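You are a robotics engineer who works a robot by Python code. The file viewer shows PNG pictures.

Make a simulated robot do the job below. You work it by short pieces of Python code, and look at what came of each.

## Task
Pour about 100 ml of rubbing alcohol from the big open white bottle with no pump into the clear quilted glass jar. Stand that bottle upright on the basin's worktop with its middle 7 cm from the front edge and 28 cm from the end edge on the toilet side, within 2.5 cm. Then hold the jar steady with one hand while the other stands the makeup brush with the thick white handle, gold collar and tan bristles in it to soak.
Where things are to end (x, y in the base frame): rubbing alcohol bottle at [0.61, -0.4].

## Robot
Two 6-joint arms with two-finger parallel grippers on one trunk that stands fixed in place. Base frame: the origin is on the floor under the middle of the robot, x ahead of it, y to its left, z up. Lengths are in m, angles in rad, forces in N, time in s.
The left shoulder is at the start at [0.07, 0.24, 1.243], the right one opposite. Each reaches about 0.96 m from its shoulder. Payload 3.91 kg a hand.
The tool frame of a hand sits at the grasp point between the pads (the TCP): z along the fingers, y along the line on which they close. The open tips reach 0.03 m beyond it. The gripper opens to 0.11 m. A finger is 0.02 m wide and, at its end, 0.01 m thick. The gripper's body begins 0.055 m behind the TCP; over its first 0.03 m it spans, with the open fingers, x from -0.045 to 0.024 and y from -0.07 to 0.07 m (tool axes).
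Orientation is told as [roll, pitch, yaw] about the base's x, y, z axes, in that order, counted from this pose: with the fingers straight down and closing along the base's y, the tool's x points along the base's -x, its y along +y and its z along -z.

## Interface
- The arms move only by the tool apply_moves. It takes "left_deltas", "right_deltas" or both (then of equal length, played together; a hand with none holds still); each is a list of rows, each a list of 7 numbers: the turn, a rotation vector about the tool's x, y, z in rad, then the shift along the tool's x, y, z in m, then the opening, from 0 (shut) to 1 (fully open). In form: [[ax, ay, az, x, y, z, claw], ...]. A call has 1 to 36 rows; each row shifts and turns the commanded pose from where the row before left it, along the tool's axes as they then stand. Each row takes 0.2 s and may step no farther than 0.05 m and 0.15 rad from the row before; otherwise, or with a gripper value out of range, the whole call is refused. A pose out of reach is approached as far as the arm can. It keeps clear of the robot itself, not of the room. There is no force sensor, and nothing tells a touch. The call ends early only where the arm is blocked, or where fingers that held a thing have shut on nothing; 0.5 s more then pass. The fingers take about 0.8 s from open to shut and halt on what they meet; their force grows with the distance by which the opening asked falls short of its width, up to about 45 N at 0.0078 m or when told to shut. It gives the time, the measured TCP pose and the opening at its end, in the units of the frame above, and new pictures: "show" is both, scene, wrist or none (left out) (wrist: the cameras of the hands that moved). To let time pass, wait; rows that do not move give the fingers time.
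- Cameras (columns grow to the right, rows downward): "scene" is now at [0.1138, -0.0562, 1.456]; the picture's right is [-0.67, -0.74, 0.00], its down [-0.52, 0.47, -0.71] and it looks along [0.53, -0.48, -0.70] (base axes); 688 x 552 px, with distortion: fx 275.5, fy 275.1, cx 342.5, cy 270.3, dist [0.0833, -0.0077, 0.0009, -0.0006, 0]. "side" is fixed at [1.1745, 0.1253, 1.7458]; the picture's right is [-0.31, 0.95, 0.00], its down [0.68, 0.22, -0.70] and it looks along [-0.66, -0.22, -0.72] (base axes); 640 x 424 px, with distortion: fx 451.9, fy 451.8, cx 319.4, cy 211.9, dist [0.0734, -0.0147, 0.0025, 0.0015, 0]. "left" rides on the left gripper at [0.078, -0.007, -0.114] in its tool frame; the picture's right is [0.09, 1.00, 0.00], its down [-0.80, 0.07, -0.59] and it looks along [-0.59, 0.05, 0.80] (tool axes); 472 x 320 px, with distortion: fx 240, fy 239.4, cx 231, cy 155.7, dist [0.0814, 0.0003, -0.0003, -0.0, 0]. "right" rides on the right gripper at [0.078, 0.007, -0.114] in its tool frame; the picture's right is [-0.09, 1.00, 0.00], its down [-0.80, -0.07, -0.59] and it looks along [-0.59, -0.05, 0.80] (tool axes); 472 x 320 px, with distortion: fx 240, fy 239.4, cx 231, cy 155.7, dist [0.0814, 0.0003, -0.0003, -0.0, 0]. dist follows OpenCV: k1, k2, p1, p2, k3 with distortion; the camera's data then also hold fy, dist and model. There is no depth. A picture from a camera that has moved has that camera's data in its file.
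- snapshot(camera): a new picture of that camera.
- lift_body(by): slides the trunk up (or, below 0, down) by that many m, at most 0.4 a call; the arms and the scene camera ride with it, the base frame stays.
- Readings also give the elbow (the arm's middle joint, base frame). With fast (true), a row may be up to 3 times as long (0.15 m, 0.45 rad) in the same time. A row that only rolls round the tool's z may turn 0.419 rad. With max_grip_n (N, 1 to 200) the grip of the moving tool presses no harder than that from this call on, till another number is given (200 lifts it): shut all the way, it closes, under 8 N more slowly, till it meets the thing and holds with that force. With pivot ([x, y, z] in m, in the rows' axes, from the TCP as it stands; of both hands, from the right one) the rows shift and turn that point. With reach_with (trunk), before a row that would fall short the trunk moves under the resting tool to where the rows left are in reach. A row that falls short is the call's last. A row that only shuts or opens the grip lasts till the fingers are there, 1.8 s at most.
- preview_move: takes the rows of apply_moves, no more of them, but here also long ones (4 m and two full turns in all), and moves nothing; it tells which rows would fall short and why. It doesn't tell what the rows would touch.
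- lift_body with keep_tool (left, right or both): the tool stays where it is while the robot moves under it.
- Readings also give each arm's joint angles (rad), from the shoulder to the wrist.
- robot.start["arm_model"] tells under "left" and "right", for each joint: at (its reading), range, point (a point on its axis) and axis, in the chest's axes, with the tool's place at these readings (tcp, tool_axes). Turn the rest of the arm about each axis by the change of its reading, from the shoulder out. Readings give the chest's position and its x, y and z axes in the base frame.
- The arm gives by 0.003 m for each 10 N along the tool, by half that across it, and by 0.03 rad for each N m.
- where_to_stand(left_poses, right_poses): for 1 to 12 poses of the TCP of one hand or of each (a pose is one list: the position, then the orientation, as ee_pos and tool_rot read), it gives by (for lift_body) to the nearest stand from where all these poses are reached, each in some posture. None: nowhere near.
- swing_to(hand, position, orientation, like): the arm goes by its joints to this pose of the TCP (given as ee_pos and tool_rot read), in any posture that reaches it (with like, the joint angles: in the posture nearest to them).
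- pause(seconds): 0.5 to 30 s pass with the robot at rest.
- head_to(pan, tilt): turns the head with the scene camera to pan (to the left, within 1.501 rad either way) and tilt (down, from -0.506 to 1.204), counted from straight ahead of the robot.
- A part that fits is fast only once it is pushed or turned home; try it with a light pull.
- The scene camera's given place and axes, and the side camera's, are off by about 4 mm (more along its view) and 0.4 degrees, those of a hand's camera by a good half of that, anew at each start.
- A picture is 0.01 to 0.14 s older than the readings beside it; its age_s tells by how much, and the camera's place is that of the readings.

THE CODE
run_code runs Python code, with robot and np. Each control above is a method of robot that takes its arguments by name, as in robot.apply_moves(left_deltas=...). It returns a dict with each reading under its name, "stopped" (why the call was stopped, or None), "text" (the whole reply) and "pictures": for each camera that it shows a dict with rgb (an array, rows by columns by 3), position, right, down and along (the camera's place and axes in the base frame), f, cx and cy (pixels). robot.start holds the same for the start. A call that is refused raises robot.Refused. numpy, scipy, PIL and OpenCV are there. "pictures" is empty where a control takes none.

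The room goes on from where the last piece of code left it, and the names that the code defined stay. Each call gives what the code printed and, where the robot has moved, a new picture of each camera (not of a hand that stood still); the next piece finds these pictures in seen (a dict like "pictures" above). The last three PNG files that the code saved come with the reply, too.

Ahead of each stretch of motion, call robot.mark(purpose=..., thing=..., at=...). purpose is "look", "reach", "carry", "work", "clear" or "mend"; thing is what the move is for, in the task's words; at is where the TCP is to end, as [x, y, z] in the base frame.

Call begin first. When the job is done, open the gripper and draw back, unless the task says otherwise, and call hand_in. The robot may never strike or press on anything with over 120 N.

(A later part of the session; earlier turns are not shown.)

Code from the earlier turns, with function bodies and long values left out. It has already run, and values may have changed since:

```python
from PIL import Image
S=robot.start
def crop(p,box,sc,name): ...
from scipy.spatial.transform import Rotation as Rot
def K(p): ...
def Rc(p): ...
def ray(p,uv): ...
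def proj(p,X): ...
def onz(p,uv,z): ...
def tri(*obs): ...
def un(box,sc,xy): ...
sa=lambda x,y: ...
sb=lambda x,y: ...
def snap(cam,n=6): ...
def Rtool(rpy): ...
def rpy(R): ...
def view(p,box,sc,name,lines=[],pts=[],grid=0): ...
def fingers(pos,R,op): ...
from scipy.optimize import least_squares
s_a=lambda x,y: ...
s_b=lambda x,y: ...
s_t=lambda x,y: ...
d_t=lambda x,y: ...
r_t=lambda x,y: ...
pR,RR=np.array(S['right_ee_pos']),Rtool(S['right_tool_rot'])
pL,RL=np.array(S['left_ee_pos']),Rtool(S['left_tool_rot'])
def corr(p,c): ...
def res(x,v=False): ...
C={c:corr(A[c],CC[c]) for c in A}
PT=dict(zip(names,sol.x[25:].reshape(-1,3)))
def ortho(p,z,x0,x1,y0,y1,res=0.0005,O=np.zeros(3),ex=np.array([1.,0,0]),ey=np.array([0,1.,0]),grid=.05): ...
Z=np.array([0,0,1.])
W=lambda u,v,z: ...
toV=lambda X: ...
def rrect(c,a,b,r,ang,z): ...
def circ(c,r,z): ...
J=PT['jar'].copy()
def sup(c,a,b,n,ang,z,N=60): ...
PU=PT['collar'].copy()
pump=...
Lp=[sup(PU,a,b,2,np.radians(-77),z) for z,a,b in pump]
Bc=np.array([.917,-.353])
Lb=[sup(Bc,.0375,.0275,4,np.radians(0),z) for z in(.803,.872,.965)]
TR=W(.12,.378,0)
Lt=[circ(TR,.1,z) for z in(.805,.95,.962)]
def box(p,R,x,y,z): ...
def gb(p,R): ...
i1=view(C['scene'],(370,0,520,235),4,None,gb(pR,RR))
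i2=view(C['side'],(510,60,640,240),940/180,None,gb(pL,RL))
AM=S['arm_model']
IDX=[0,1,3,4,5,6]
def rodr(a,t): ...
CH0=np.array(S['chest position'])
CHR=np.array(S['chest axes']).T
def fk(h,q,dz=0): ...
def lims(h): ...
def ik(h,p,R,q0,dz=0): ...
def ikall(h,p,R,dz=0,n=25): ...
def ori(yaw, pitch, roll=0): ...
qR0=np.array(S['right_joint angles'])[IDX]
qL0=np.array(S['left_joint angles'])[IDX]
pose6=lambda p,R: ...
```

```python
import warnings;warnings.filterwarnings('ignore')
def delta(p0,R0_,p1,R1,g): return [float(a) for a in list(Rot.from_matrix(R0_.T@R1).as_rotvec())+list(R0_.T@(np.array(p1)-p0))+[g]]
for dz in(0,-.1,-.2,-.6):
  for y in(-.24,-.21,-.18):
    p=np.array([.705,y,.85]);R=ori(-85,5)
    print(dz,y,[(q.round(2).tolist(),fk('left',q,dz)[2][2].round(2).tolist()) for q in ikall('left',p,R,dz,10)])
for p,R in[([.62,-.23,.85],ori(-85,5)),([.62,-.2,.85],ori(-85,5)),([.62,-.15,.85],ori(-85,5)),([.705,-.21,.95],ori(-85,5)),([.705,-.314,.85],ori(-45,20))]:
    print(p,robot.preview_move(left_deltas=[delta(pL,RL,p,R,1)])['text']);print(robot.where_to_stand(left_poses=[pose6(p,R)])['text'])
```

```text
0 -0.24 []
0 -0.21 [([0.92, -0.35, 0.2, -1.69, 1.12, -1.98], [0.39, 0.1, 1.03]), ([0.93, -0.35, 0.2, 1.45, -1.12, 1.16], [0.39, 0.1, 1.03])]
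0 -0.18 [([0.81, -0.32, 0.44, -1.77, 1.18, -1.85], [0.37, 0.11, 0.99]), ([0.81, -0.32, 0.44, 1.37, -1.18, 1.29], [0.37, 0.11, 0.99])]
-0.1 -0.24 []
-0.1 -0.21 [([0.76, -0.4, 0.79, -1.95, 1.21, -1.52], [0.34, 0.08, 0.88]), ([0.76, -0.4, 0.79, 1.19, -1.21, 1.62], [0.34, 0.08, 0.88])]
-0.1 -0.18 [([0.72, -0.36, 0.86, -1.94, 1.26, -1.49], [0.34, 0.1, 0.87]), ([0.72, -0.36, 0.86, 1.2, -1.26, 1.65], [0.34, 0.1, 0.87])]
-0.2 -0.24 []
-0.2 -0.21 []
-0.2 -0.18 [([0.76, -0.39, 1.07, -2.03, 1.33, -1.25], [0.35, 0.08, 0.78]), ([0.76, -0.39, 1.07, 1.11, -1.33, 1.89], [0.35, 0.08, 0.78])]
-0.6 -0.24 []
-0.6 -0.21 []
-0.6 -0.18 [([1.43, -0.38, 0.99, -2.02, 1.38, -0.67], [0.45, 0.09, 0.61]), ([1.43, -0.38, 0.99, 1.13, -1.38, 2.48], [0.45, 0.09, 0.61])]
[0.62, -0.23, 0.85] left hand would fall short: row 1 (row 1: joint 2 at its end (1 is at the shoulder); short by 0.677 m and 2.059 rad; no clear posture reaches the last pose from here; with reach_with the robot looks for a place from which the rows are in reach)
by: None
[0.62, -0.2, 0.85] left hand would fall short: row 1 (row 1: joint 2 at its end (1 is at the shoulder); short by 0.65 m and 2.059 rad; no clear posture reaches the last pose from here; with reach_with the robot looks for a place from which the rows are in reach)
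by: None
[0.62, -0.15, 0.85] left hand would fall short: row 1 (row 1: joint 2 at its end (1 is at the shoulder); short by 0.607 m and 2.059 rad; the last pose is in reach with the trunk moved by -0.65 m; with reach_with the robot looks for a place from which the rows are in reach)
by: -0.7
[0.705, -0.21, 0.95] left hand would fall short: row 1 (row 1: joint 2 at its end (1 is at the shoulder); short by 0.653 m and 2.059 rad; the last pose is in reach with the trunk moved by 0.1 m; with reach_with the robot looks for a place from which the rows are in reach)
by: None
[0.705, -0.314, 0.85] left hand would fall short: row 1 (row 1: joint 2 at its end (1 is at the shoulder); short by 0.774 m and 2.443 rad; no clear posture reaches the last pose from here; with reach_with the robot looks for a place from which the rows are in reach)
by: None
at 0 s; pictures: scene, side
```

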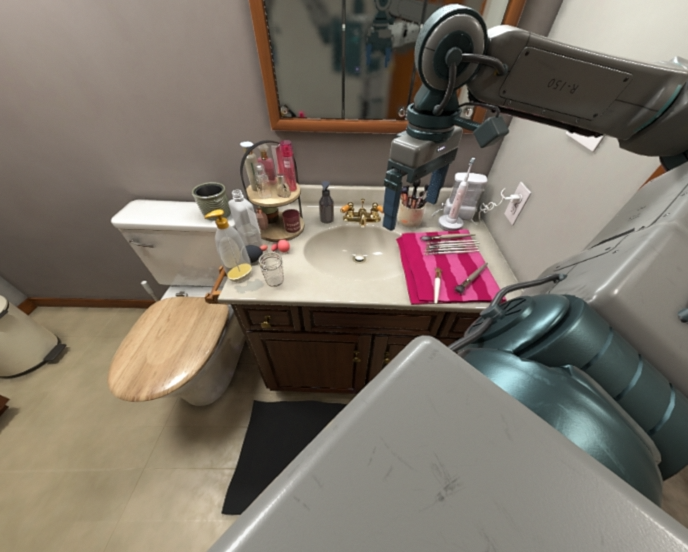

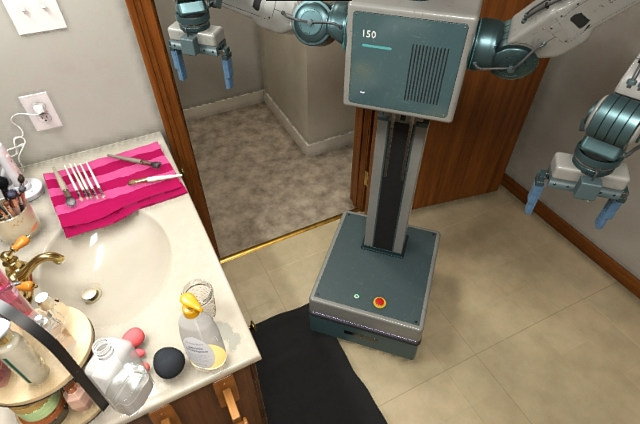

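```python
import time
def wrist(h,q3,dz=0): return fk(h,np.r_[q3,0,0,0],dz)[2][4]
R=ori(-88,3)
t0=time.time()
for e in(.2,.45):
 for j1 in(.8,1.0,1.2):
  for j2 in(-.33,-.36,-.38,-.395):
    w=wrist('left',[j1,j2,e]);p=w+.19*R[:,2]
    t=robot.preview_move(left_deltas=[delta(pL,RL,p,R,1)])['text']
    print(e,j1,j2,p.round(3),t[t.find('rad;')+4:].split('; with reach_with')[0],'|',robot.where_to_stand(left_poses=[pose6(p,R)])['text'])
print(time.time()-t0)
```

```text
0.2 0.8 -0.33 [ 0.647 -0.198  0.779]  another posture of the arm reaches the last pose | by: None
0.2 0.8 -0.36 [ 0.641 -0.22   0.785]  no clear posture reaches the last pose from here | by: None
0.2 0.8 -0.38 [ 0.637 -0.234  0.789]  no clear posture reaches the last pose from here | by: None
0.2 0.8 -0.395 [ 0.634 -0.245  0.792]  no clear posture reaches the last pose from here | by: None
0.2 1.0 -0.33 [ 0.725 -0.198  0.902]  another posture of the arm reaches the last pose | by: -0.3
0.2 1.0 -0.36 [ 0.719 -0.22   0.906]  another posture of the arm reaches the last pose | by: None
0.2 1.0 -0.38 [ 0.714 -0.234  0.909]  another posture of the arm reaches the last pose | by: None
0.2 1.0 -0.395 [ 0.711 -0.245  0.911]  another posture of the arm reaches the last pose | by: None
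0.2 1.2 -0.33 [ 0.778 -0.198  1.037]  another posture of the arm reaches the last pose | by: None
0.2 1.2 -0.36 [ 0.771 -0.22   1.04 ]  another posture of the arm reaches the last pose | by: None
0.2 1.2 -0.38 [ 0.766 -0.234  1.042]  another posture of the arm reaches the last pose | by: None
0.2 1.2 -0.395 [ 0.762 -0.245  1.044]  another posture of the arm reaches the last pose | by: None
0.45 0.8 -0.33 [ 0.691 -0.19   0.857]  another posture of the arm reaches the last pose | by: -0.6
0.45 0.8 -0.36 [ 0.685 -0.211  0.863]  the last pose is in reach with the trunk moved by -0.65 m | by: None
0.45 0.8 -0.38 [ 0.682 -0.225  0.866]  the last pose is in reach with the trunk moved by -0.7 m | by: None
0.45 0.8 -0.395 [ 0.679 -0.236  0.869]  the last pose is in reach with the trunk moved by -0.7 m | by: None
0.45 1.0 -0.33 [ 0.753 -0.19   0.987]  another posture of the arm reaches the last pose | by: -0.2
0.45 1.0 -0.36 [ 0.747 -0.211  0.991]  another posture of the arm reaches the last pose | by: -0.2
0.45 1.0 -0.38 [ 0.742 -0.225  0.994]  another posture of the arm reaches the last pose | by: None
0.45 1.0 -0.395 [ 0.739 -0.236  0.996]  another posture of the arm reaches the last pose | by: None
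0.45 1.2 -0.33 [ 0.789 -0.19   1.126]  another posture of the arm reaches the last pose | by: None
0.45 1.2 -0.36 [ 0.782 -0.211  1.129]  another posture of the arm reaches the last pose | by: None
0.45 1.2 -0.38 [ 0.777 -0.225  1.131]  another posture of the arm reaches the last pose | by: None
0.45 1.2 -0.395 [ 0.773 -0.236  1.132]  another posture of the arm reaches the last pose | by: None
8.65827751159668
at 0 s; pictures: scene, side
```

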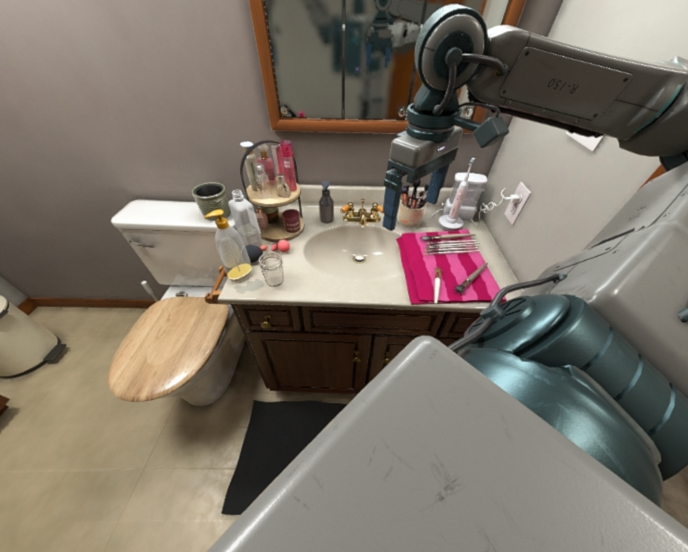

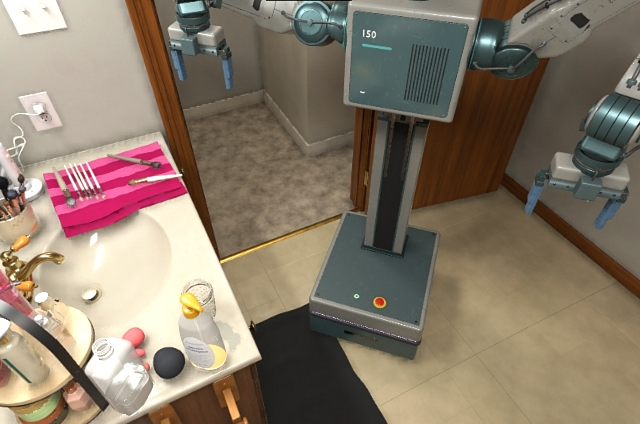

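```python
bd=PT['btip']-PT['bend'];bd[2]=0;bd/=np.linalg.norm(bd);byaw=np.degrees(np.arctan2(bd[1],bd[0]));print(byaw)
def show(n,h,p,R,dz=0,N=16):
    sols=ikall(h,np.array(p),R,dz,N)
    if not sols:print(' ',n,'none')
    for q in sols: e=fk(h,q,dz)[2][2];print(' ',n,q.round(2),'elbow',e.round(2),toV(e).round(2))
    return sols
for dz in(0,.1):
  for al in(35,45,55,70):
    R=ori(byaw,al);g=PT['bend']+.045*bd;p=g-R@[-.004,0,.022]
    show(f'dz{dz} a{al}','right',p,R,dz)
show('jar','right',[.705,-.314,.86],ori(12,35));show('jar2','right',[.705,-.268,.86],ori(12,35))
show('prejar','right',[.63,-.33,.93],ori(12,35))
show('pour','right',[.695,-.37,.93],rodr(np.array([1.,0,0]),-np.pi/2)@ori(0,27))
show('prepour','right',[.695,-.40,1.0],ori(0,27))
show('place','right',[.60,-.395,.915],ori(0,27))
show('ins','right',[.69,-.268,.94],ori(0,40,180),-.06)
show('standby','left',[.705,-.16,.86],ori(-88,3))
```

```text
-59.99047360209917
  dz0 a35 none
  dz0 a45 none
  dz0 a55 none
  dz0 a70 none
  dz0.1 a35 [-0.65  0.87  1.83  2.79  1.07  1.82] elbow [-0.07 -0.55  1.12] [ 0.88 -0.3   1.12]
  dz0.1 a35 [-0.65  0.87  1.83 -0.35 -1.07 -1.32] elbow [-0.07 -0.55  1.12] [ 0.88 -0.3   1.12]
  dz0.1 a45 [-0.68  1.01  1.85 -0.06 -1.05 -1.35] elbow [-0.05 -0.59  1.16] [ 0.89 -0.26  1.16]
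  dz0.1 a55 [-0.71  1.14  1.84  0.23 -0.98 -1.38] elbow [-0.03 -0.61  1.2 ] [ 0.89 -0.22  1.2 ]
  dz0.1 a70 [-0.73  1.3   1.77 -2.45  0.86  1.57] elbow [ 0.01 -0.63  1.25] [ 0.88 -0.18  1.25]
  dz0.1 a70 [-0.73  1.3   1.77  0.7  -0.86 -1.57] elbow [ 0.01 -0.64  1.25] [ 0.88 -0.18  1.25]
  jar [ 0.3   0.26  1.6  -2.68  0.96 -0.23] elbow [ 0.21 -0.34  0.87] [ 0.53 -0.25  0.87]
  jar [ 0.3   0.26  1.6   0.46 -0.96  2.91] elbow [ 0.21 -0.34  0.87] [ 0.53 -0.25  0.87]
  jar2 [ 0.3   0.15  1.63 -2.79  0.99 -0.23] elbow [ 0.21 -0.3   0.86] [ 0.5  -0.28  0.86]
  jar2 [ 0.3   0.15  1.63  0.35 -0.99  2.92] elbow [ 0.21 -0.3   0.86] [ 0.5  -0.28  0.86]
  prejar [ 0.18  0.42  1.93 -2.63  1.12 -0.04] elbow [ 0.16 -0.41  0.88] [ 0.61 -0.24  0.88]
  pour [ 0.21  0.11  1.64  2.17  0.55 -0.56] elbow [ 0.17 -0.28  0.85] [ 0.51 -0.31  0.85]
  pour [ 0.21  0.11  1.64 -0.97 -0.55  2.58] elbow [ 0.17 -0.28  0.85] [ 0.51 -0.31  0.85]
  prepour [ 0.35  0.48  1.81 -2.74  1.04  0.13] elbow [ 0.21 -0.43  0.91] [ 0.59 -0.18  0.91]
  place [ 0.01  0.57  1.97 -2.8   0.84  0.28] elbow [ 0.09 -0.46  0.9 ] [ 0.7  -0.25  0.9 ]
  place [ 0.01  0.57  1.97  0.34 -0.84 -2.86] elbow [ 0.09 -0.46  0.9 ] [ 0.7  -0.25  0.9 ]
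  ins [ 0.47  0.09  1.87  0.08 -1.46  0.03] elbow [ 0.27 -0.28  0.83] [ 0.44 -0.25  0.83]
  standby [ 0.83 -0.29  0.43 -1.73  1.26 -1.86] elbow [0.37 0.12 0.99] [ 0.09 -0.46  0.99]
  standby [ 0.83 -0.29  0.43  1.41 -1.26  1.29] elbow [0.37 0.12 0.99] [ 0.09 -0.46  0.99]
at 0 s; pictures: none, as the robot has not moved
```

```python
view(C['side'],(330,0,640,320),4,'a.png')
view(C['left'],(0,0,472,320),3,'b.png')
view(C['side'],(100,0,400,300),4,'c.png');
for uv in[(503,186),(560,231),(638,293),(420,213),(498,189),(222,262),(340,216),(355,205)]:
    X=onz(C['side'],uv,0);print(uv,X.round(3),toV(X).round(3))
```

```text
(503, 186) [-0.961  0.519  0.   ] [ 0.749 -1.685  0.   ]
(560, 231) [-0.698  0.802  0.   ] [ 0.363 -1.7    0.   ]
(638, 293) [-0.41   1.105 -0.   ] [-0.055 -1.71  -0.   ]
(420, 213) [-0.603  0.114  0.   ] [ 0.782 -1.146  0.   ]
(498, 189) [-0.926  0.494 -0.   ] [ 0.742 -1.643 -0.   ]
(222, 262) [ 0.027 -0.741  0.   ] [ 0.941 -0.096  0.   ]
(340, 216) [-0.447 -0.285  0.   ] [ 0.954 -0.754  0.   ]
(355, 205) [-0.552 -0.231  0.   ] [ 0.99  -0.867  0.   ]
at 0 s; pictures: a.png, b.png, c.png
```

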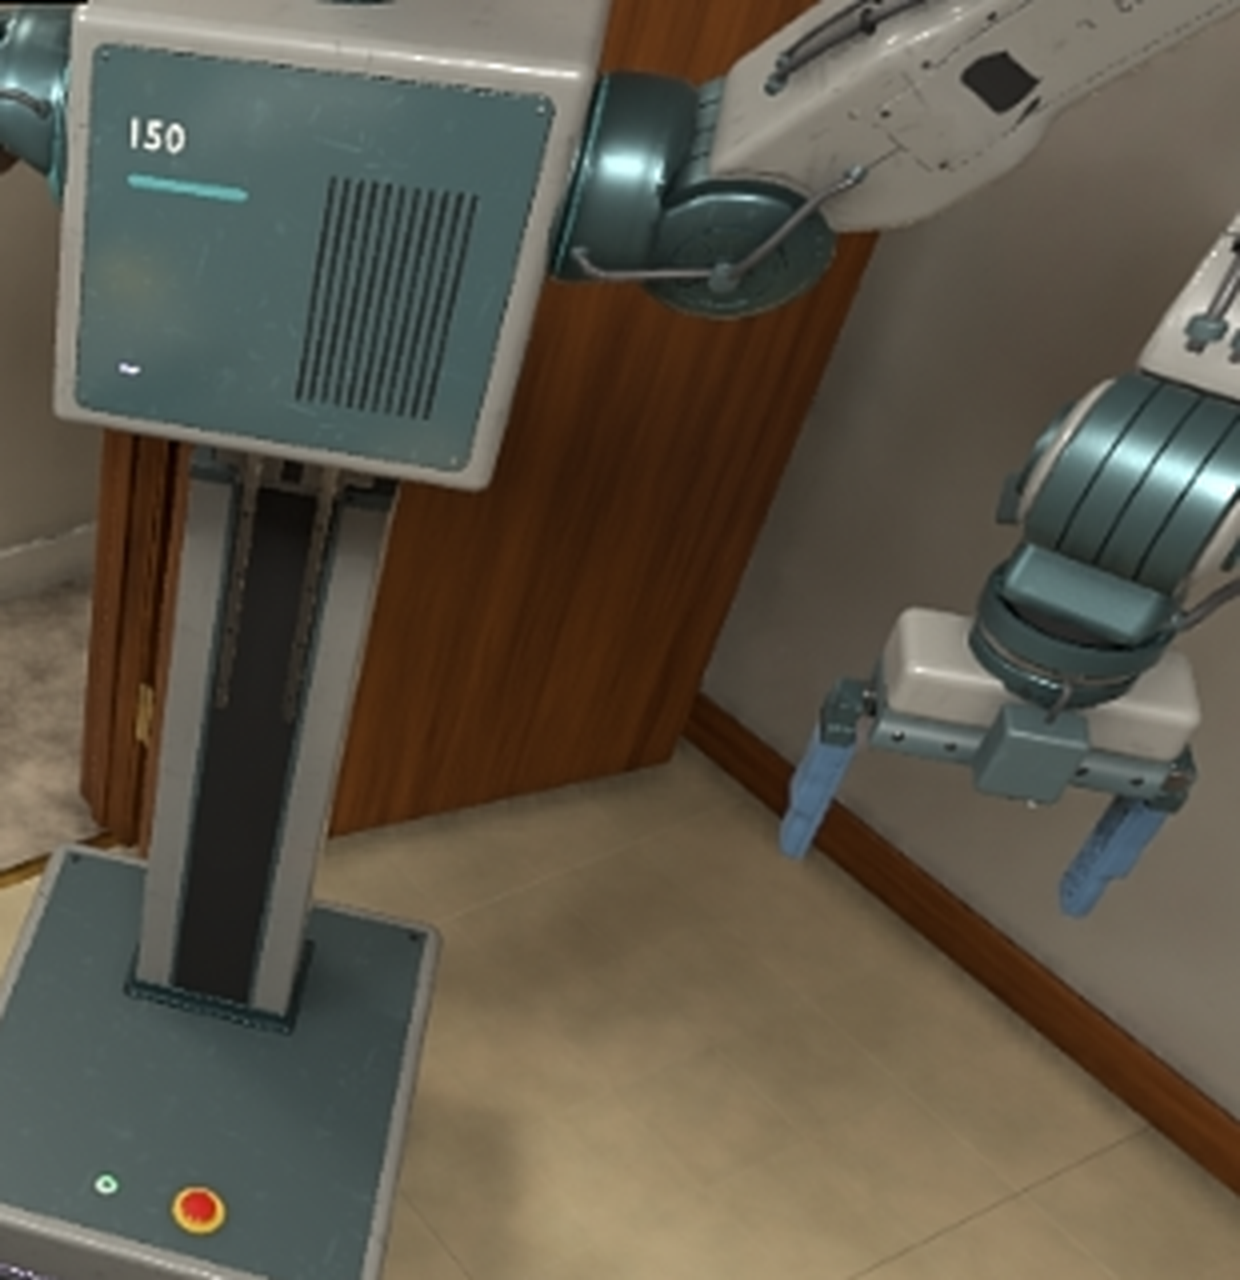

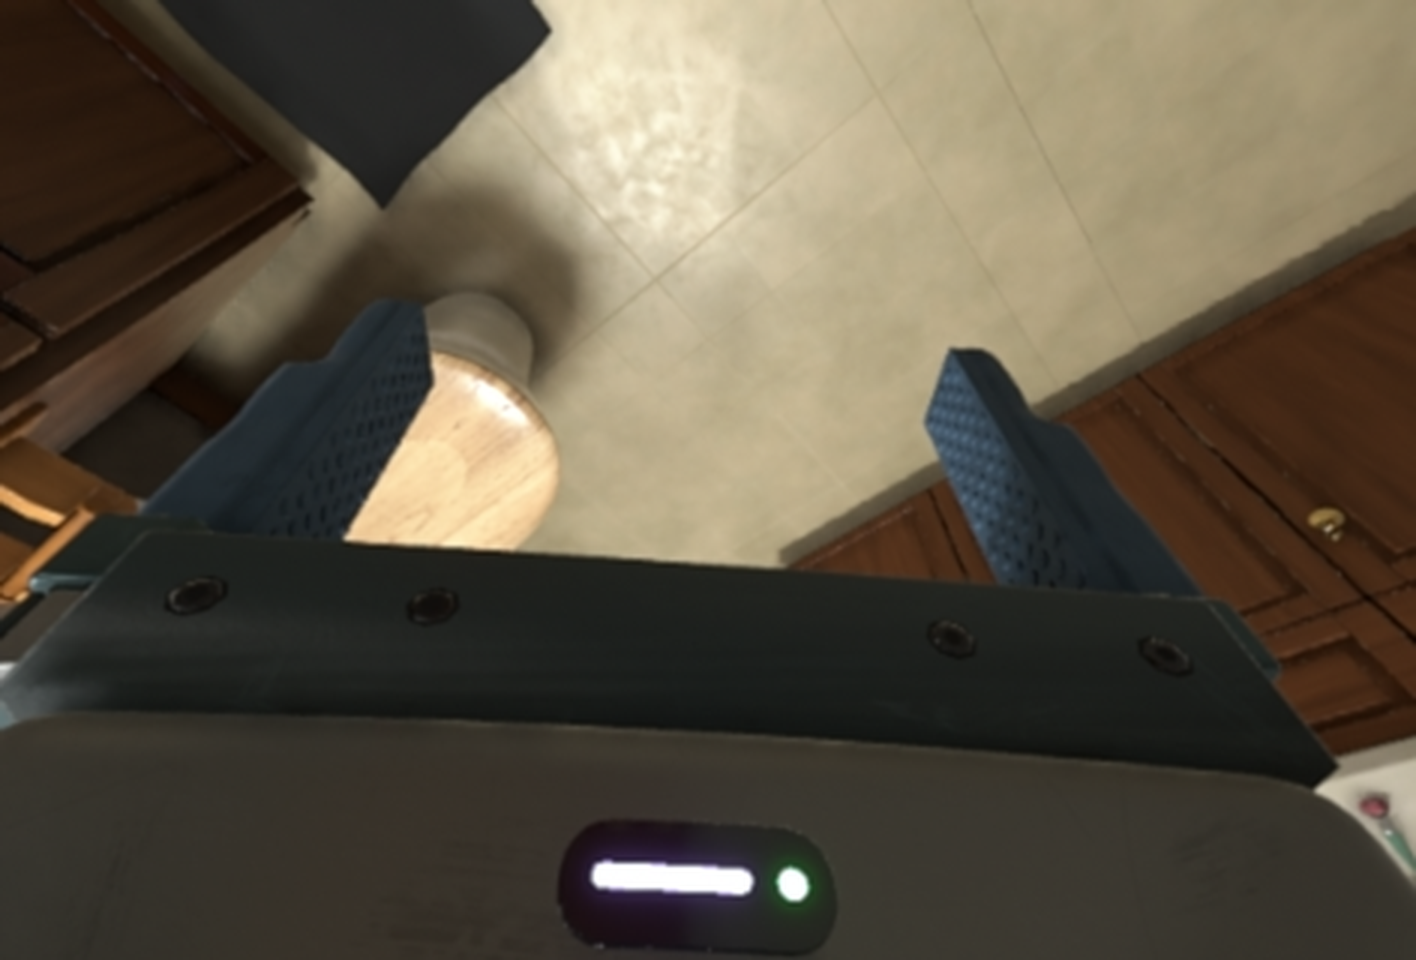

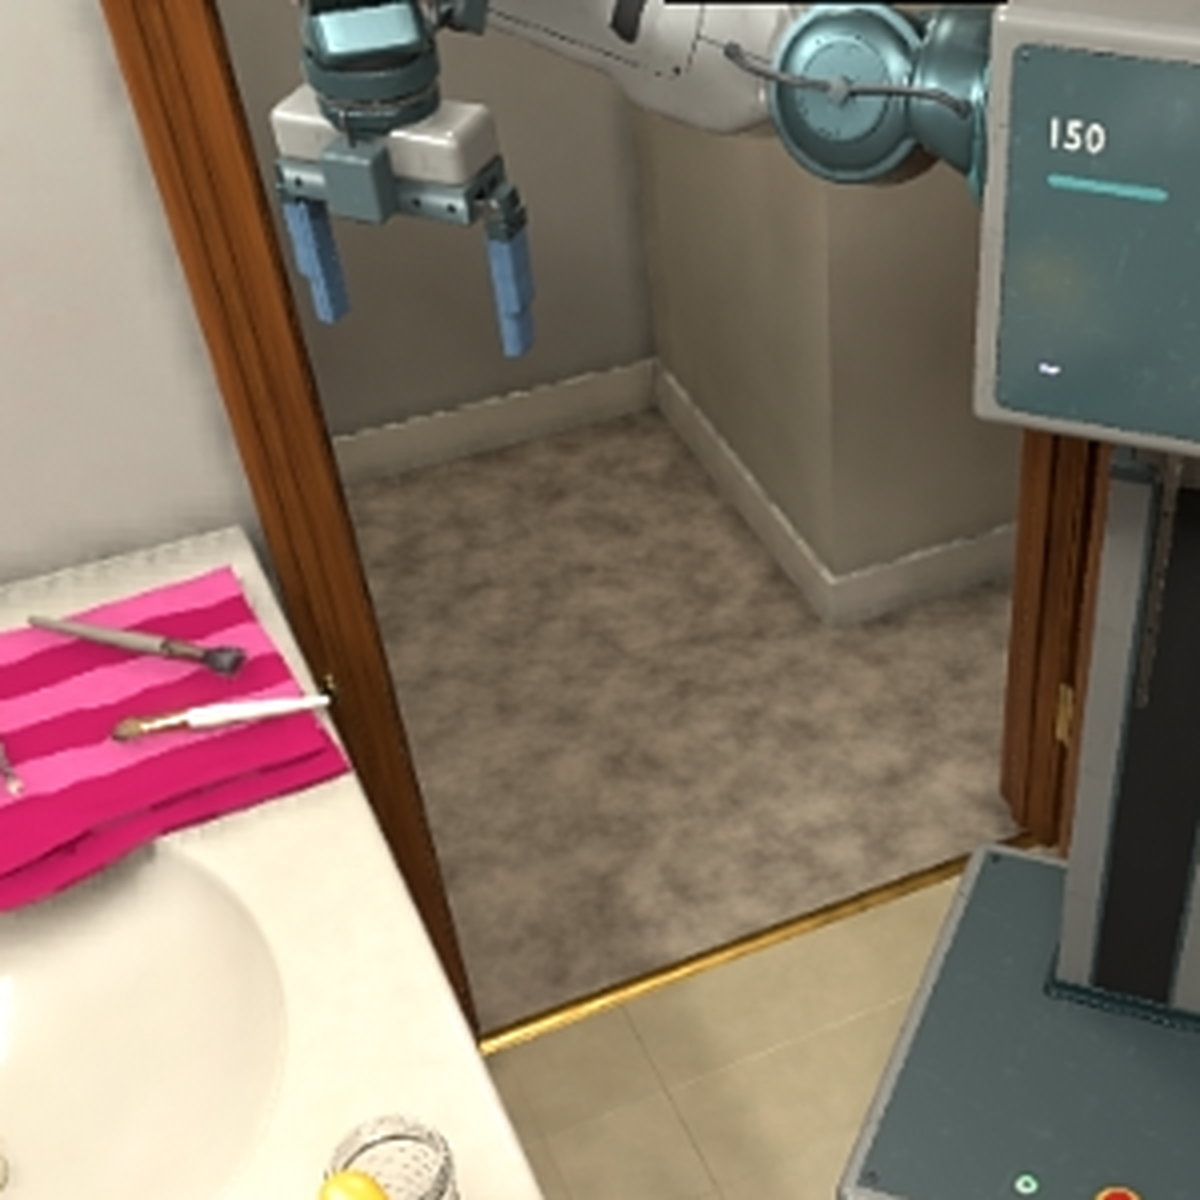

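```python
print([toV(onz(C['left'],uv,0)).round(2) for uv in[(260,183),(470,64)]])
def sd_cyl(P,c,r,z0,z1):
    a=np.hypot(P[:,0]-c[0],P[:,1]-c[1])-r;b=np.maximum(z0-P[:,2],P[:,2]-z1);return np.minimum(np.maximum(a,b),0)+np.hypot(np.maximum(a,0),np.maximum(b,0))
def sd_box(P,lo,hi):
    d=np.maximum(np.array(lo)-P,P-np.array(hi));return np.minimum(d.max(1),0)+np.linalg.norm(np.maximum(d,0),axis=1)
from scipy.spatial import cKDTree
pz=[.80,.813,.85,.89,.92,.95,.975,.99,1.01];pa=[.038,.042,.044,.044,.042,.036,.028,.018,.016];pb=[.028,.03,.031,.031,.03,.028,.024,.018,.016]
PUMP=np.vstack([sup(PU,np.interp(z,pz,pa),np.interp(z,pz,pb),2,np.radians(-77),z) for z in np.arange(.8,1.012,.004)]+[sup(PU+[.002,.008,0],.027,.015,2,np.radians(77),z) for z in(1.025,1.035,1.045)]);PUT=cKDTree(PUMP)
BOT=np.vstack([sup([0,0],np.interp(z,[0,.01,.168,.188,.214],[.036,.039,.039,.015,.015]),np.interp(z,[0,.01,.168,.188,.214],[.028,.031,.031,.015,.015]),np.interp(z,[.168,.188],[4,2]),0,z,40) for z in np.linspace(0,.213,44)])
TR=W(.1175,.375,0);Bc=np.array([.917,-.3545,.80]);Jc=J.copy()
def obst(P,bottle=True):
    Q=toV(P)
    d={'top':sd_box(Q,[0,0,0],[.94,.56,.80]),'wall':sd_box(Q,[.915,-.10,0],[1.06,.6,2.2]),'pump':PUT.query(P)[0],'shelf':sd_cyl(P,TR,.098,.946,.963),'onshelf':sd_cyl(P,TR,.088,.96,1.15),'tray':sd_cyl(P,TR,.098,.8,.82),'ontray':sd_cyl(P,TR,.088,.8,.905),
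     'post':sd_box(P,[.948,-.397,.8],[.968,-.392,1.1]),'black':np.linalg.norm(P-PT['bsponge']-[0,0,.004],axis=1)-.035,'pink':np.linalg.norm(P-PT['psponge'],axis=1)-.028,'mini':sd_box(Q,[.072,.215,.8],[.14,.245,.825]),'jar':sd_cyl(P,Jc,.035,.8,.891),
     'tap':sd_box(Q,[.35,.32,.8],[.53,.5,.89]),'towel':sd_box(Q,[.58,0,.8],[.87,.37,.812])}
    if bottle:d['bottle']=cKDTree(BOT+Bc).query(P)[0]
    return d
def bpts(x,y,z,s=.005):
    g=[np.linspace(a,b,max(2,int(abs(b-a)/s)+1)) for a,b in(x,y,z)];P=np.stack(np.meshgrid(*g,indexing='ij'),-1);m=np.ones(P.shape[:3],bool);m[1:-1,1:-1,1:-1]=0;return P[m]
BODY=np.vstack([bpts((-.024,.024),(-.061,.061),(-.078,-.055)),bpts((-.025,.025),(-.057,.057),(-.106,-.078)),bpts((-.045,-.02),(-.017,.017),(-.09,-.055)),bpts((.066,.106),(-.022,.022),(-.145,-.104))]+[circ([0,0],.038,z) for z in np.arange(-.14,-.1,.01)])
def gpts(op):
    F=[]
    for s in(1,-1):F+=[bpts((-.01,.01),(s*op/2,s*(op/2+.01)),(.005,.029),.004),bpts((-.012,.012),(s*op/2,s*(op/2+.015)),(-.06,.005),.004)]
    return np.vstack(F)
def clear(h,p,R,op,q,dz=0,held=None,bottle=True):
    out={};J_=fk(h,q,dz)[2]
    parts={'fing':(gpts(op)@R.T+p,0),'body':(BODY@R.T+p,0),'wrist':(J_[4][None],.06),'fore':(np.linspace(J_[2],J_[4],10),np.linspace(.08,.05,10)),'upper':(np.linspace(J_[1],J_[2],8),.08)}
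    if held is not None:parts['held']=(held@R.T+p,0)
    for n,(P,r) in parts.items():
        for k,d in obst(P,bottle).items():out[n+'-'+k]=float((d-r).min())
    return out
def low(o,t=.03):return {k:round(v,3) for k,v in sorted(o.items(),key=lambda a:a[1]) if v<t}
Jc=J+[0,.045,0]
for pit,yaw,zz,dx in[(20,0,.915,.009),(20,3,.915,.009),(20,3,.905,.009),(15,3,.915,.004),(25,3,.91,.013)]:
    R=ori(yaw,pit,180);p=np.array([Bc[0]-dx,Bc[1],zz]);q,e=ik('right',p,R,np.array([.83,.18,.83,.38,-.59,-.3]));print(pit,yaw,zz,q.round(2),round(e,4),low(clear('right',p,R,.08,q)))
Jc=J.copy()
def swingsim(h,q0,q1):
    a=fk(h,q0)[0];b=fk(h,q1)[0];d=(b-a)/np.linalg.norm(b-a)
    for t in np.linspace(0,1,9):
        q=q0+(q1-q0)*t;p,R,J_=fk(h,q);print(round(t,2),p.round(2),R[:,2].round(2),'dev',np.linalg.norm(np.cross(p-a,d)).round(2),low(clear(h,p,R,.11,q),.05))
p=np.array([.60,-.314,.98]);R=ori(0,40,180);q1,e=ik('right',p,R,np.array([.3,.3,1.8,.3,-1,0]));print(q1,e);swingsim('right',qR0,q1)
swingsim('left',qL0,np.array([.83,-.29,.43,1.41,-1.26,1.29]))
```

```text
[array([-1.11, -0.05,  0.  ]), array([-1.11, -1.26,  0.  ])]
20 0 0.915 [ 0.79  0.17  0.84  0.38 -0.44 -0.27] 0.0 {'fing-ontray': -0.0, 'fing-bottle': 0.009, 'body-pump': 0.009, 'fing-post': 0.009, 'body-bottle': 0.01, 'fing-shelf': 0.01, 'body-shelf': 0.011, 'body-onshelf': 0.021, 'fing-onshelf': 0.027, 'fing-pump': 0.027}
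20 3 0.915 [ 0.8   0.19  0.83  0.52 -0.45 -0.42] 0.0 {'fing-ontray': 0.0, 'fing-post': 0.007, 'body-shelf': 0.007, 'fing-bottle': 0.008, 'fing-shelf': 0.008, 'body-bottle': 0.009, 'body-pump': 0.012, 'body-onshelf': 0.018, 'fing-onshelf': 0.025, 'fing-pump': 0.028, 'body-ontray': 0.03}
20 3 0.905 [ 0.8   0.18  0.8   0.55 -0.42 -0.45] 0.0 {'fing-ontray': -0.001, 'body-bottle': 0.007, 'fing-post': 0.007, 'body-shelf': 0.007, 'fing-bottle': 0.008, 'body-pump': 0.011, 'fing-shelf': 0.017, 'body-onshelf': 0.022, 'body-ontray': 0.027, 'fing-pump': 0.027, 'body-pink': 0.029}
15 3 0.915 [ 0.8   0.18  0.78  0.69 -0.33 -0.58] 0.0 {'fing-ontray': -0.002, 'fing-post': 0.002, 'body-shelf': 0.006, 'body-bottle': 0.008, 'fing-bottle': 0.008, 'fing-shelf': 0.01, 'body-pump': 0.013, 'body-onshelf': 0.018, 'body-pink': 0.022, 'body-ontray': 0.024, 'fing-onshelf': 0.027, 'body-black': 0.029}
25 3 0.91 [ 0.81  0.19  0.84  0.44 -0.55 -0.34] 0.0 {'fing-ontray': 0.001, 'body-shelf': 0.008, 'body-bottle': 0.008, 'fing-bottle': 0.008, 'fing-shelf': 0.011, 'body-pump': 0.011, 'fing-post': 0.011, 'body-onshelf': 0.018, 'fing-pump': 0.026, 'fing-onshelf': 0.028}
[ 0.2456  0.3109  2.1115  0.2515 -1.4644  0.1592] 3.665981623166771e-08
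0.0 [ 0.33 -0.43  1.22] [ 0.  0. -1.] dev 0.0 {'fore-wall': -0.003, 'upper-wall': -0.003}
0.12 [ 0.38 -0.33  1.21] [ 0.14  0.55 -0.83] dev 0.08 {'fore-wall': 0.003, 'upper-wall': 0.003}
0.25 [ 0.42 -0.27  1.26] [ 0.24  0.89 -0.38] dev 0.17 {'fore-wall': 0.026, 'upper-wall': 0.026}
0.38 [ 0.47 -0.26  1.32] [0.38 0.91 0.15] dev 0.22 {}
0.5 [ 0.52 -0.3   1.35] [0.57 0.63 0.52] dev 0.25 {}
0.62 [ 0.58 -0.36  1.31] [0.79 0.23 0.56] dev 0.24 {}
0.75 [ 0.62 -0.4   1.22] [ 0.96 -0.09  0.28] dev 0.2 {}
0.88 [ 0.63 -0.38  1.1 ] [ 0.97 -0.16 -0.2 ] dev 0.12 {}
1.0 [ 0.6  -0.31  0.98] [ 0.77 -0.   -0.64] dev 0.0 {}
0.0 [0.45 0.38 1.13] [ 0. -0. -1.] dev 0.0 {}
0.12 [0.51 0.46 1.17] [ 0.29 -0.17 -0.94] dev 0.1 {}
0.25 [0.55 0.56 1.17] [ 0.51 -0.28 -0.81] dev 0.17 {}
0.38 [0.57 0.63 1.11] [ 0.65 -0.36 -0.67] dev 0.24 {}
0.5 [0.61 0.63 1.  ] [ 0.71 -0.45 -0.54] dev 0.32 {}
0.62 [0.67 0.55 0.89] [ 0.69 -0.58 -0.43] dev 0.37 {}
0.75 [0.73 0.36 0.81] [ 0.59 -0.75 -0.31] dev 0.35 {}
0.88 [0.76 0.11 0.8 ] [ 0.37 -0.91 -0.17] dev 0.22 {}
1.0 [ 0.71 -0.16  0.86] [ 0.04 -1.   -0.05] dev 0.0 {'fing-pump': 0.024}
at 0 s; pictures: none, as the robot has not moved
```

```python
ST={'left':dict(p=pL,R=RL,g=1.),'right':dict(p=pR,R=RR,g=1.)};LAST=S
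def q7(q):return [float(a) for a in(q[0],q[1],0,*q[2:])]
def upd(r,quiet=False):
    global LAST;LAST=r
    if not quiet:print(r['text'])
def meas(h):return np.array(LAST[h+'_ee_pos']),Rtool(LAST[h+'_tool_rot'])
def qnow(h):return np.array(LAST[h+'_joint angles'])[IDX]
def swing(h,p,R,q):
    r=robot.swing_to(hand=h,position=[float(a) for a in p],orientation=[float(a) for a in rpy(R)],like=q7(q));upd(r);ST[h].update(p=np.array(p),R=R);return r
p=np.array([.67,.02,.92]);R=ori(-75,12);q,e=ik('left',p,R,np.array([.7,-.1,1,1.2,-1.26,1.5]));print(q,e)
robot.mark(purpose='reach',thing='clear quilted glass jar',at=[.705,-.14,.865])
try: swing('left',p,R,q)
except robot.Refused as ex: print('refused',ex)
```

```text
[ 0.4605 -0.0806  1.3707  1.2161 -1.3636  1.8908] 5.305587141694054e-08
refused it found no way there; nothing moved
at 0 s; pictures: scene, side
```

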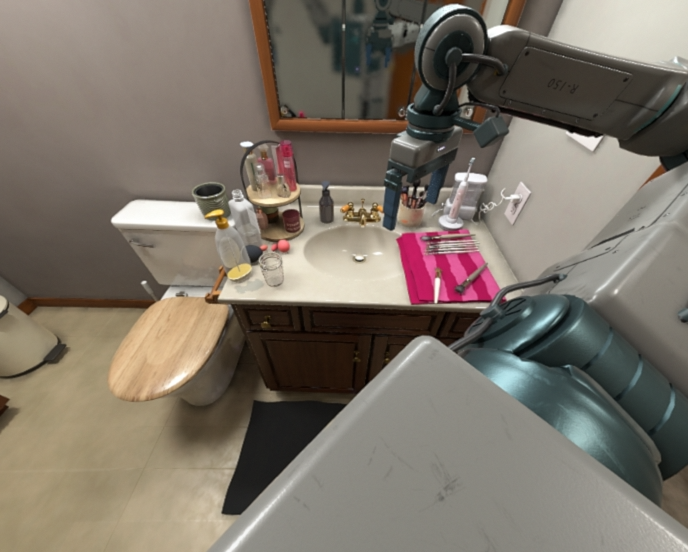

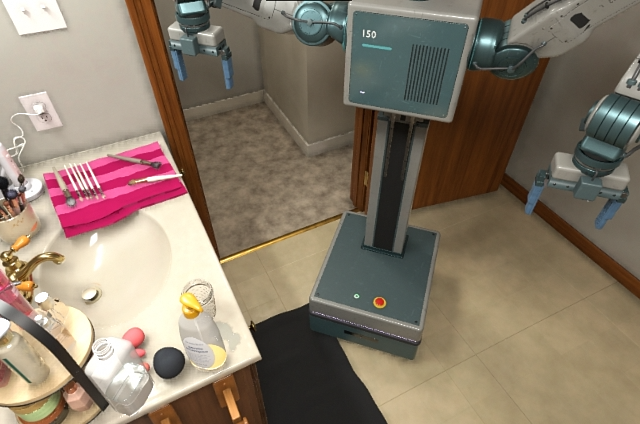

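```python
def swingdev(h,q0,q1,dz=0):
    P=np.array([fk(h,q0+(q1-q0)*t,dz)[0] for t in np.linspace(0,1,17)]);a,b=P[0],P[-1];d=b-a
    t=np.clip((P-a)@d/(d@d),0,1);return np.linalg.norm(P-a-t[:,None]*d,axis=1).max(),min(a[2],b[2])-P[:,2].min(),np.linalg.norm(np.diff(P,axis=0),axis=1).sum()
for p,R in[([.67,.02,.92],ori(-75,12)),([.55,.05,.92],ori(-75,20)),([.5,.1,.95],ori(-70,25)),([.55,.15,.92],ori(-60,30)),([.52,.05,.9],ori(-75,30)),([.5,.2,.98],ori(-60,30)),([.56,.2,.95],ori(-60,30))]:
    q,e=ik('left',np.array(p),R,np.array([.3,.2,1.8,1.2,-1.26,1.5]));print(p,q.round(2),round(e,4),np.round(swingdev('left',qL0,q),3))
for p,R in[([.60,-.314,.98],ori(0,40,180)),([.60,-.314,.98],ori(0,55,180)),([.55,-.34,1.03],ori(0,45,180)),([.63,-.314,.96],ori(0,45,180)),([.63,-.314,1.0],ori(0,45,180))]:
    q,e=ik('right',np.array(p),R,np.array([.3,.3,1.8,.3,-1,0]));print(p,q.round(2),round(e,4),np.round(swingdev('right',qR0,q),3))
    print(robot.preview_move(right_deltas=[delta(pR,RR,p,R,1)])['text'])
```

```text
[0.67, 0.02, 0.92] [ 0.46 -0.08  1.37  1.22 -1.36  1.89] 0.0 [0.207 0.032 0.756]
[0.55, 0.05, 0.92] [ 0.2  -0.05  1.82  1.09 -1.51  2.08] 0.0 [0.156 0.028 0.582]
[0.5, 0.1, 0.95] [ 0.11  0.09  2.07  1.09 -1.53  2.29] 0.0 [0.127 0.023 0.47 ]
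[0.55, 0.15, 0.92] [ 0.15  0.18  1.97  1.02 -1.4   2.34] 0.0 [0.124 0.007 0.459]
[0.52, 0.05, 0.9] [ 0.15 -0.1   1.91  0.9  -1.64  2.1 ] 0.0 [0.162 0.028 0.59 ]
[0.5, 0.2, 0.98] [ 0.1   0.47  2.16  1.22 -1.33  2.54] 0.0 [0.088 0.006 0.33 ]
[0.56, 0.2, 0.95] [ 0.2   0.36  1.96  1.17 -1.37  2.4 ] 0.0 [0.104 0.003 0.392]
[0.6, -0.314, 0.98] [ 0.25  0.31  2.11  0.25 -1.46  0.16] 0.0 [0.245 0.    0.817]
right hand would fall short: row 1 (row 1: joint 2 at its end (1 is at the shoulder); short by 0.105 m and 0.244 rad; another posture of the arm reaches the last pose; with reach_with the robot looks for a place from which the rows are in reach)
[0.6, -0.314, 0.98] [ 0.38  0.28  2.03  0.28 -1.79  0.13] 0.0 [0.273 0.    0.904]
right hand would fall short: row 1 (row 1: joint 2 at its end (1 is at the shoulder); short by 0.133 m and 0.227 rad; another posture of the arm reaches the last pose; with reach_with the robot looks for a place from which the rows are in reach)
[0.55, -0.34, 1.03] [ 0.28  0.53  2.26  0.46 -1.67  0.33] 0.0 [0.256 0.    0.799]
right hand would fall short: row 1 (row 1: joint 2, 4 at its end (1 is at the shoulder); short by 0.03 m and 0.087 rad; another posture of the arm reaches the last pose; with reach_with the robot looks for a place from which the rows are in reach)
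[0.63, -0.314, 0.96] [ 0.32  0.26  1.98  0.23 -1.5   0.1 ] 0.0 [0.258 0.    0.87 ]
right hand would fall short: row 1 (row 1: joint 2 at its end (1 is at the shoulder); short by 0.146 m and 0.279 rad; another posture of the arm reaches the last pose; with reach_with the robot looks for a place from which the rows are in reach)
[0.63, -0.314, 1.0] [ 0.39  0.28  2.02  0.25 -1.61  0.12] 0.0 [0.263 0.    0.868]
right hand would fall short: row 1 (row 1: joint 2 at its end (1 is at the shoulder); short by 0.137 m and 0.279 rad; another posture of the arm reaches the last pose; with reach_with the robot looks for a place from which the rows are in reach)
at 0 s; pictures: scene, side
```

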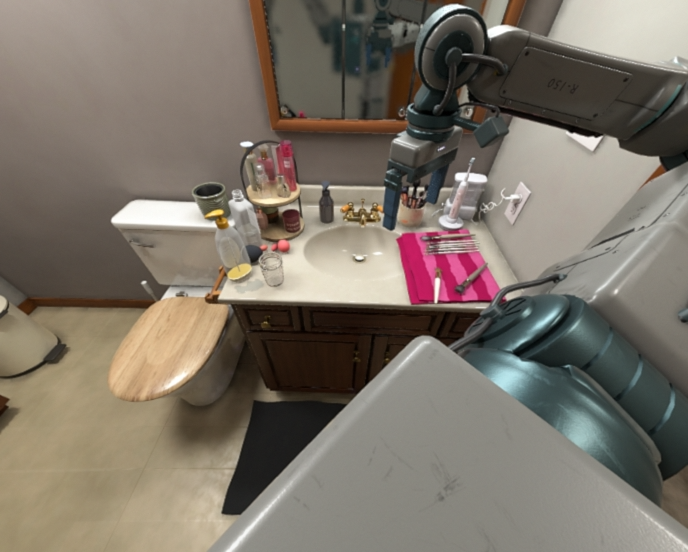

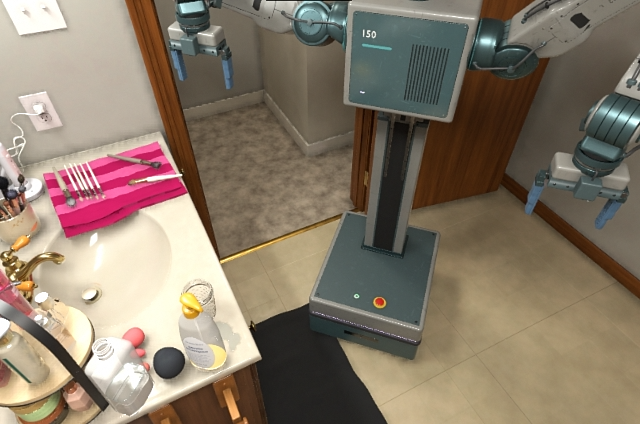

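```python
p=np.array([.57,.12,.93]);R=ori(-65,22);q,e=ik('left',p,R,np.array([.2,.1,1.9,1.1,-1.4,2.2]));print(q,e,swingdev('left',qL0,q))
robot.mark(purpose='reach',thing='clear quilted glass jar',at=[.705,-.14,.865])
try: swing('left',p,R,q)
except robot.Refused as ex: print('refused',ex)
for p in([.60,-.314,.93],[.55,-.32,.95],[.55,-.33,1.02],[.52,-.35,1.1],[.52,-.33,1.2]):
  for pit in(10,20,30):
    q,e=ik('right',np.array(p),ori(0,pit,180),np.array([.3,.3,1.8,.3,-1,0]));print(p,pit,q.round(2),round(e,4),np.round(swingdev('right',qR0,q),3))
```

```text
[ 0.1984  0.1234  1.8684  1.1348 -1.3721  2.2178] 4.12287592901776e-09 (np.float64(0.1314088971142578), np.float64(0.012747108716357092), np.float64(0.4946075091102175))
refused it found no way there; nothing moved
[0.6, -0.314, 0.93] 10 [-0.04  0.27  2.01  0.07 -0.57  0.21] 0.0 [0.186 0.    0.655]
[0.6, -0.314, 0.93] 20 [ 0.01  0.29  2.05  0.13 -0.83  0.18] 0.0 [0.203 0.    0.708]
[0.6, -0.314, 0.93] 30 [ 0.08  0.29  2.06  0.19 -1.08  0.15] 0.0 [0.221 0.    0.763]
[0.55, -0.32, 0.95] 10 [-0.16  0.36  2.16  0.01 -0.61  0.35] 0.0 [0.187 0.    0.609]
[0.55, -0.32, 0.95] 20 [-0.1   0.38  2.2   0.12 -0.87  0.29] 0.0 [0.203 0.    0.663]
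[0.55, -0.32, 0.95] 30 [-0.02  0.39  2.22  0.21 -1.13  0.26] 0.0 [0.218 0.    0.72 ]
[0.55, -0.33, 1.02] 10 [-0.07  0.49  2.28  0.07 -0.8   0.44] 0.0 [0.197 0.    0.6  ]
[0.55, -0.33, 1.02] 20 [ 0.01  0.51  2.3   0.2  -1.06  0.39] 0.0 [0.214 0.    0.655]
[0.55, -0.33, 1.02] 30 [ 0.1   0.51  2.3   0.3  -1.31  0.35] 0.0 [0.23  0.    0.713]
[0.52, -0.35, 1.1] 10 [-0.04  0.84  2.44  0.12 -0.96  0.77] 0.0 [0.202 0.    0.56 ]
[0.52, -0.35, 1.1] 20 [ 0.07  0.85  2.45  0.34 -1.18  0.67] 0.0 [0.221 0.    0.616]
[0.52, -0.35, 1.1] 30 [ 0.2   0.82  2.43  0.51 -1.42  0.59] 0.0 [0.24  0.    0.678]
[0.52, -0.33, 1.2] 10 [ 0.32  0.77  2.51  0.35 -1.33  0.62] 0.0015 [0.213 0.    0.618]
[0.52, -0.33, 1.2] 20 [ 0.46  0.73  2.49  0.5  -1.58  0.56] 0.0 [0.234 0.    0.677]
[0.52, -0.33, 1.2] 30 [ 0.59  0.66  2.44  0.61 -1.83  0.51] 0.0 [0.253 0.    0.738]
at 0 s; pictures: scene, side
```

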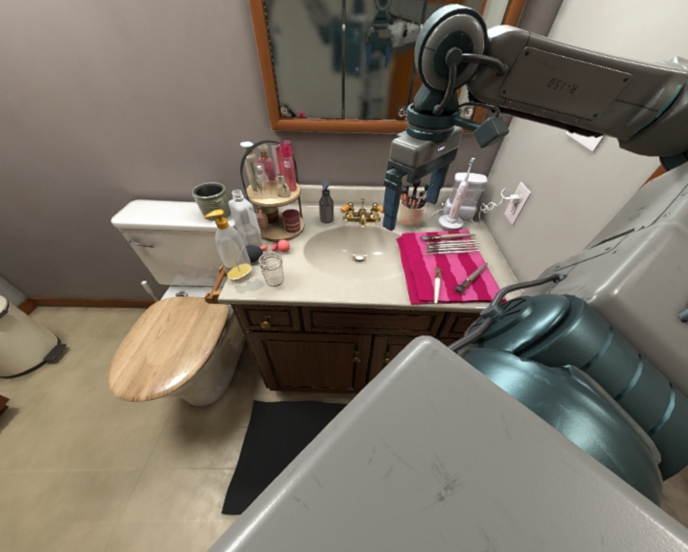

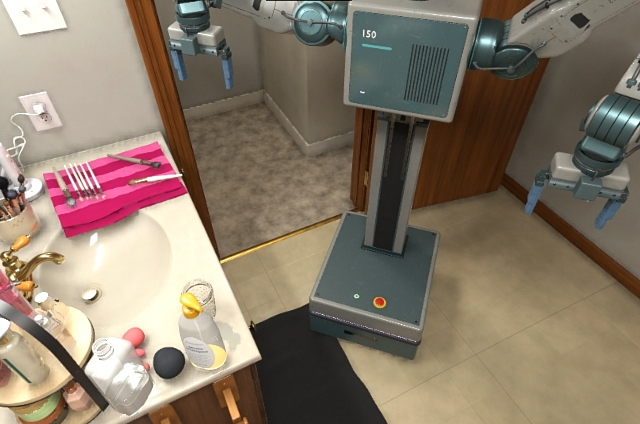

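```python
def rows_from(h,poses,start=None):
    p,R=(ST[h]['p'],ST[h]['R']) if start is None else start;out=[]
    for p1,R1,g in poses: out.append(delta(p,R,p1,R1,g));p,R=np.array(p1),R1
    return out
def jpath(h,qs,ns,g=1,dz=0):
    p0,R0_,_=fk(h,qs[0],dz);dp=ST[h]['p']-p0;out=[]
    for a,b,n in zip(qs[:-1],qs[1:],ns):
        for t in np.linspace(0,1,n+1)[1:]:
            p,R,_=fk(h,a+(b-a)*t,dz);out.append((p+dp,R,g))
    return out
qLm=np.array([0.1984,0.1234,1.8684,1.1348,-1.3721,2.2178])
for n in(12,14,16,20,24,30):
    rw=rows_from('left',jpath('left',[qL0,qLm],[n]));a=np.array(rw)
    print(n,np.linalg.norm(a[:,:3],axis=1).max().round(3),np.linalg.norm(a[:,3:6],axis=1).max().round(3),robot.preview_move(left_deltas=rw)['text'][:400])
qRm,_=ik('right',np.array([.6,-.314,.95]),ori(0,30,180),np.array([.3,.3,1.8,.3,-1,0]))
for n in(24,30,36):
    rw=rows_from('right',jpath('right',[qR0,qRm],[n]));a=np.array(rw)
    print(n,np.linalg.norm(a[:,:3],axis=1).max().round(3),np.linalg.norm(a[:,3:6],axis=1).max().round(3),robot.preview_move(right_deltas=rw)['text'][:400])
```

```text
12 0.201 0.071 left hand would fall short: row 7, 8, 9, 10, 11, 12 (row 7: joint 4 at its end (1 is at the shoulder); short by 0.003 m and 0.017 rad; another posture of the arm reaches the last pose; with reach_with the robot looks for a place from which the rows are in reach)
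14 0.172 0.061 left hand would fall short: row 9, 10, 11, 12, 13, 14 (row 9: joint 4 at its end (1 is at the shoulder); short by 0.037 m and 0.157 rad; another posture of the arm reaches the last pose; with reach_with the robot looks for a place from which the rows are in reach)
16 0.151 0.054 left hand would fall short: row 10, 11, 12, 13, 14, 15, 16 (row 10: joint 4 at its end (1 is at the shoulder); short by 0.026 m and 0.122 rad; another posture of the arm reaches the last pose; with reach_with the robot looks for a place from which the rows are in reach)
20 0.121 0.044 left hand would fall short: row 12, 13, 14, 15, 16, 17, 18, 19, 20 (row 12: joint 4 at its end (1 is at the shoulder); short by 0.013 m and 0.052 rad; another posture of the arm reaches the last pose; with reach_with the robot looks for a place from which the rows are in reach)
24 0.101 0.036 left hand would fall short: row 14, 15, 16, 17, 18, 19, 20, 21, 22, 23, 24 (row 14: joint 4 at its end (1 is at the shoulder); short by 0.003 m and 0.017 rad; another posture of the arm reaches the last pose; with reach_with the robot looks for a place from which the rows are in reach)
30 0.08 0.029 left hand would fall short: row 18, 19, 20, 21, 22, 23, 24, 25, 26, 27, 28, 29, 30 (row 18: joint 4 at its end (1 is at the shoulder); short by 0.013 m and 0.052 rad; another posture of the arm reaches the last pose; with reach_with the robot looks for a place from which the rows are in reach)
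24 0.265 0.047 every row is in reach
30 0.212 0.037 every row is in reach
36 0.177 0.031 every row is in reach
at 0 s; pictures: scene, side
```

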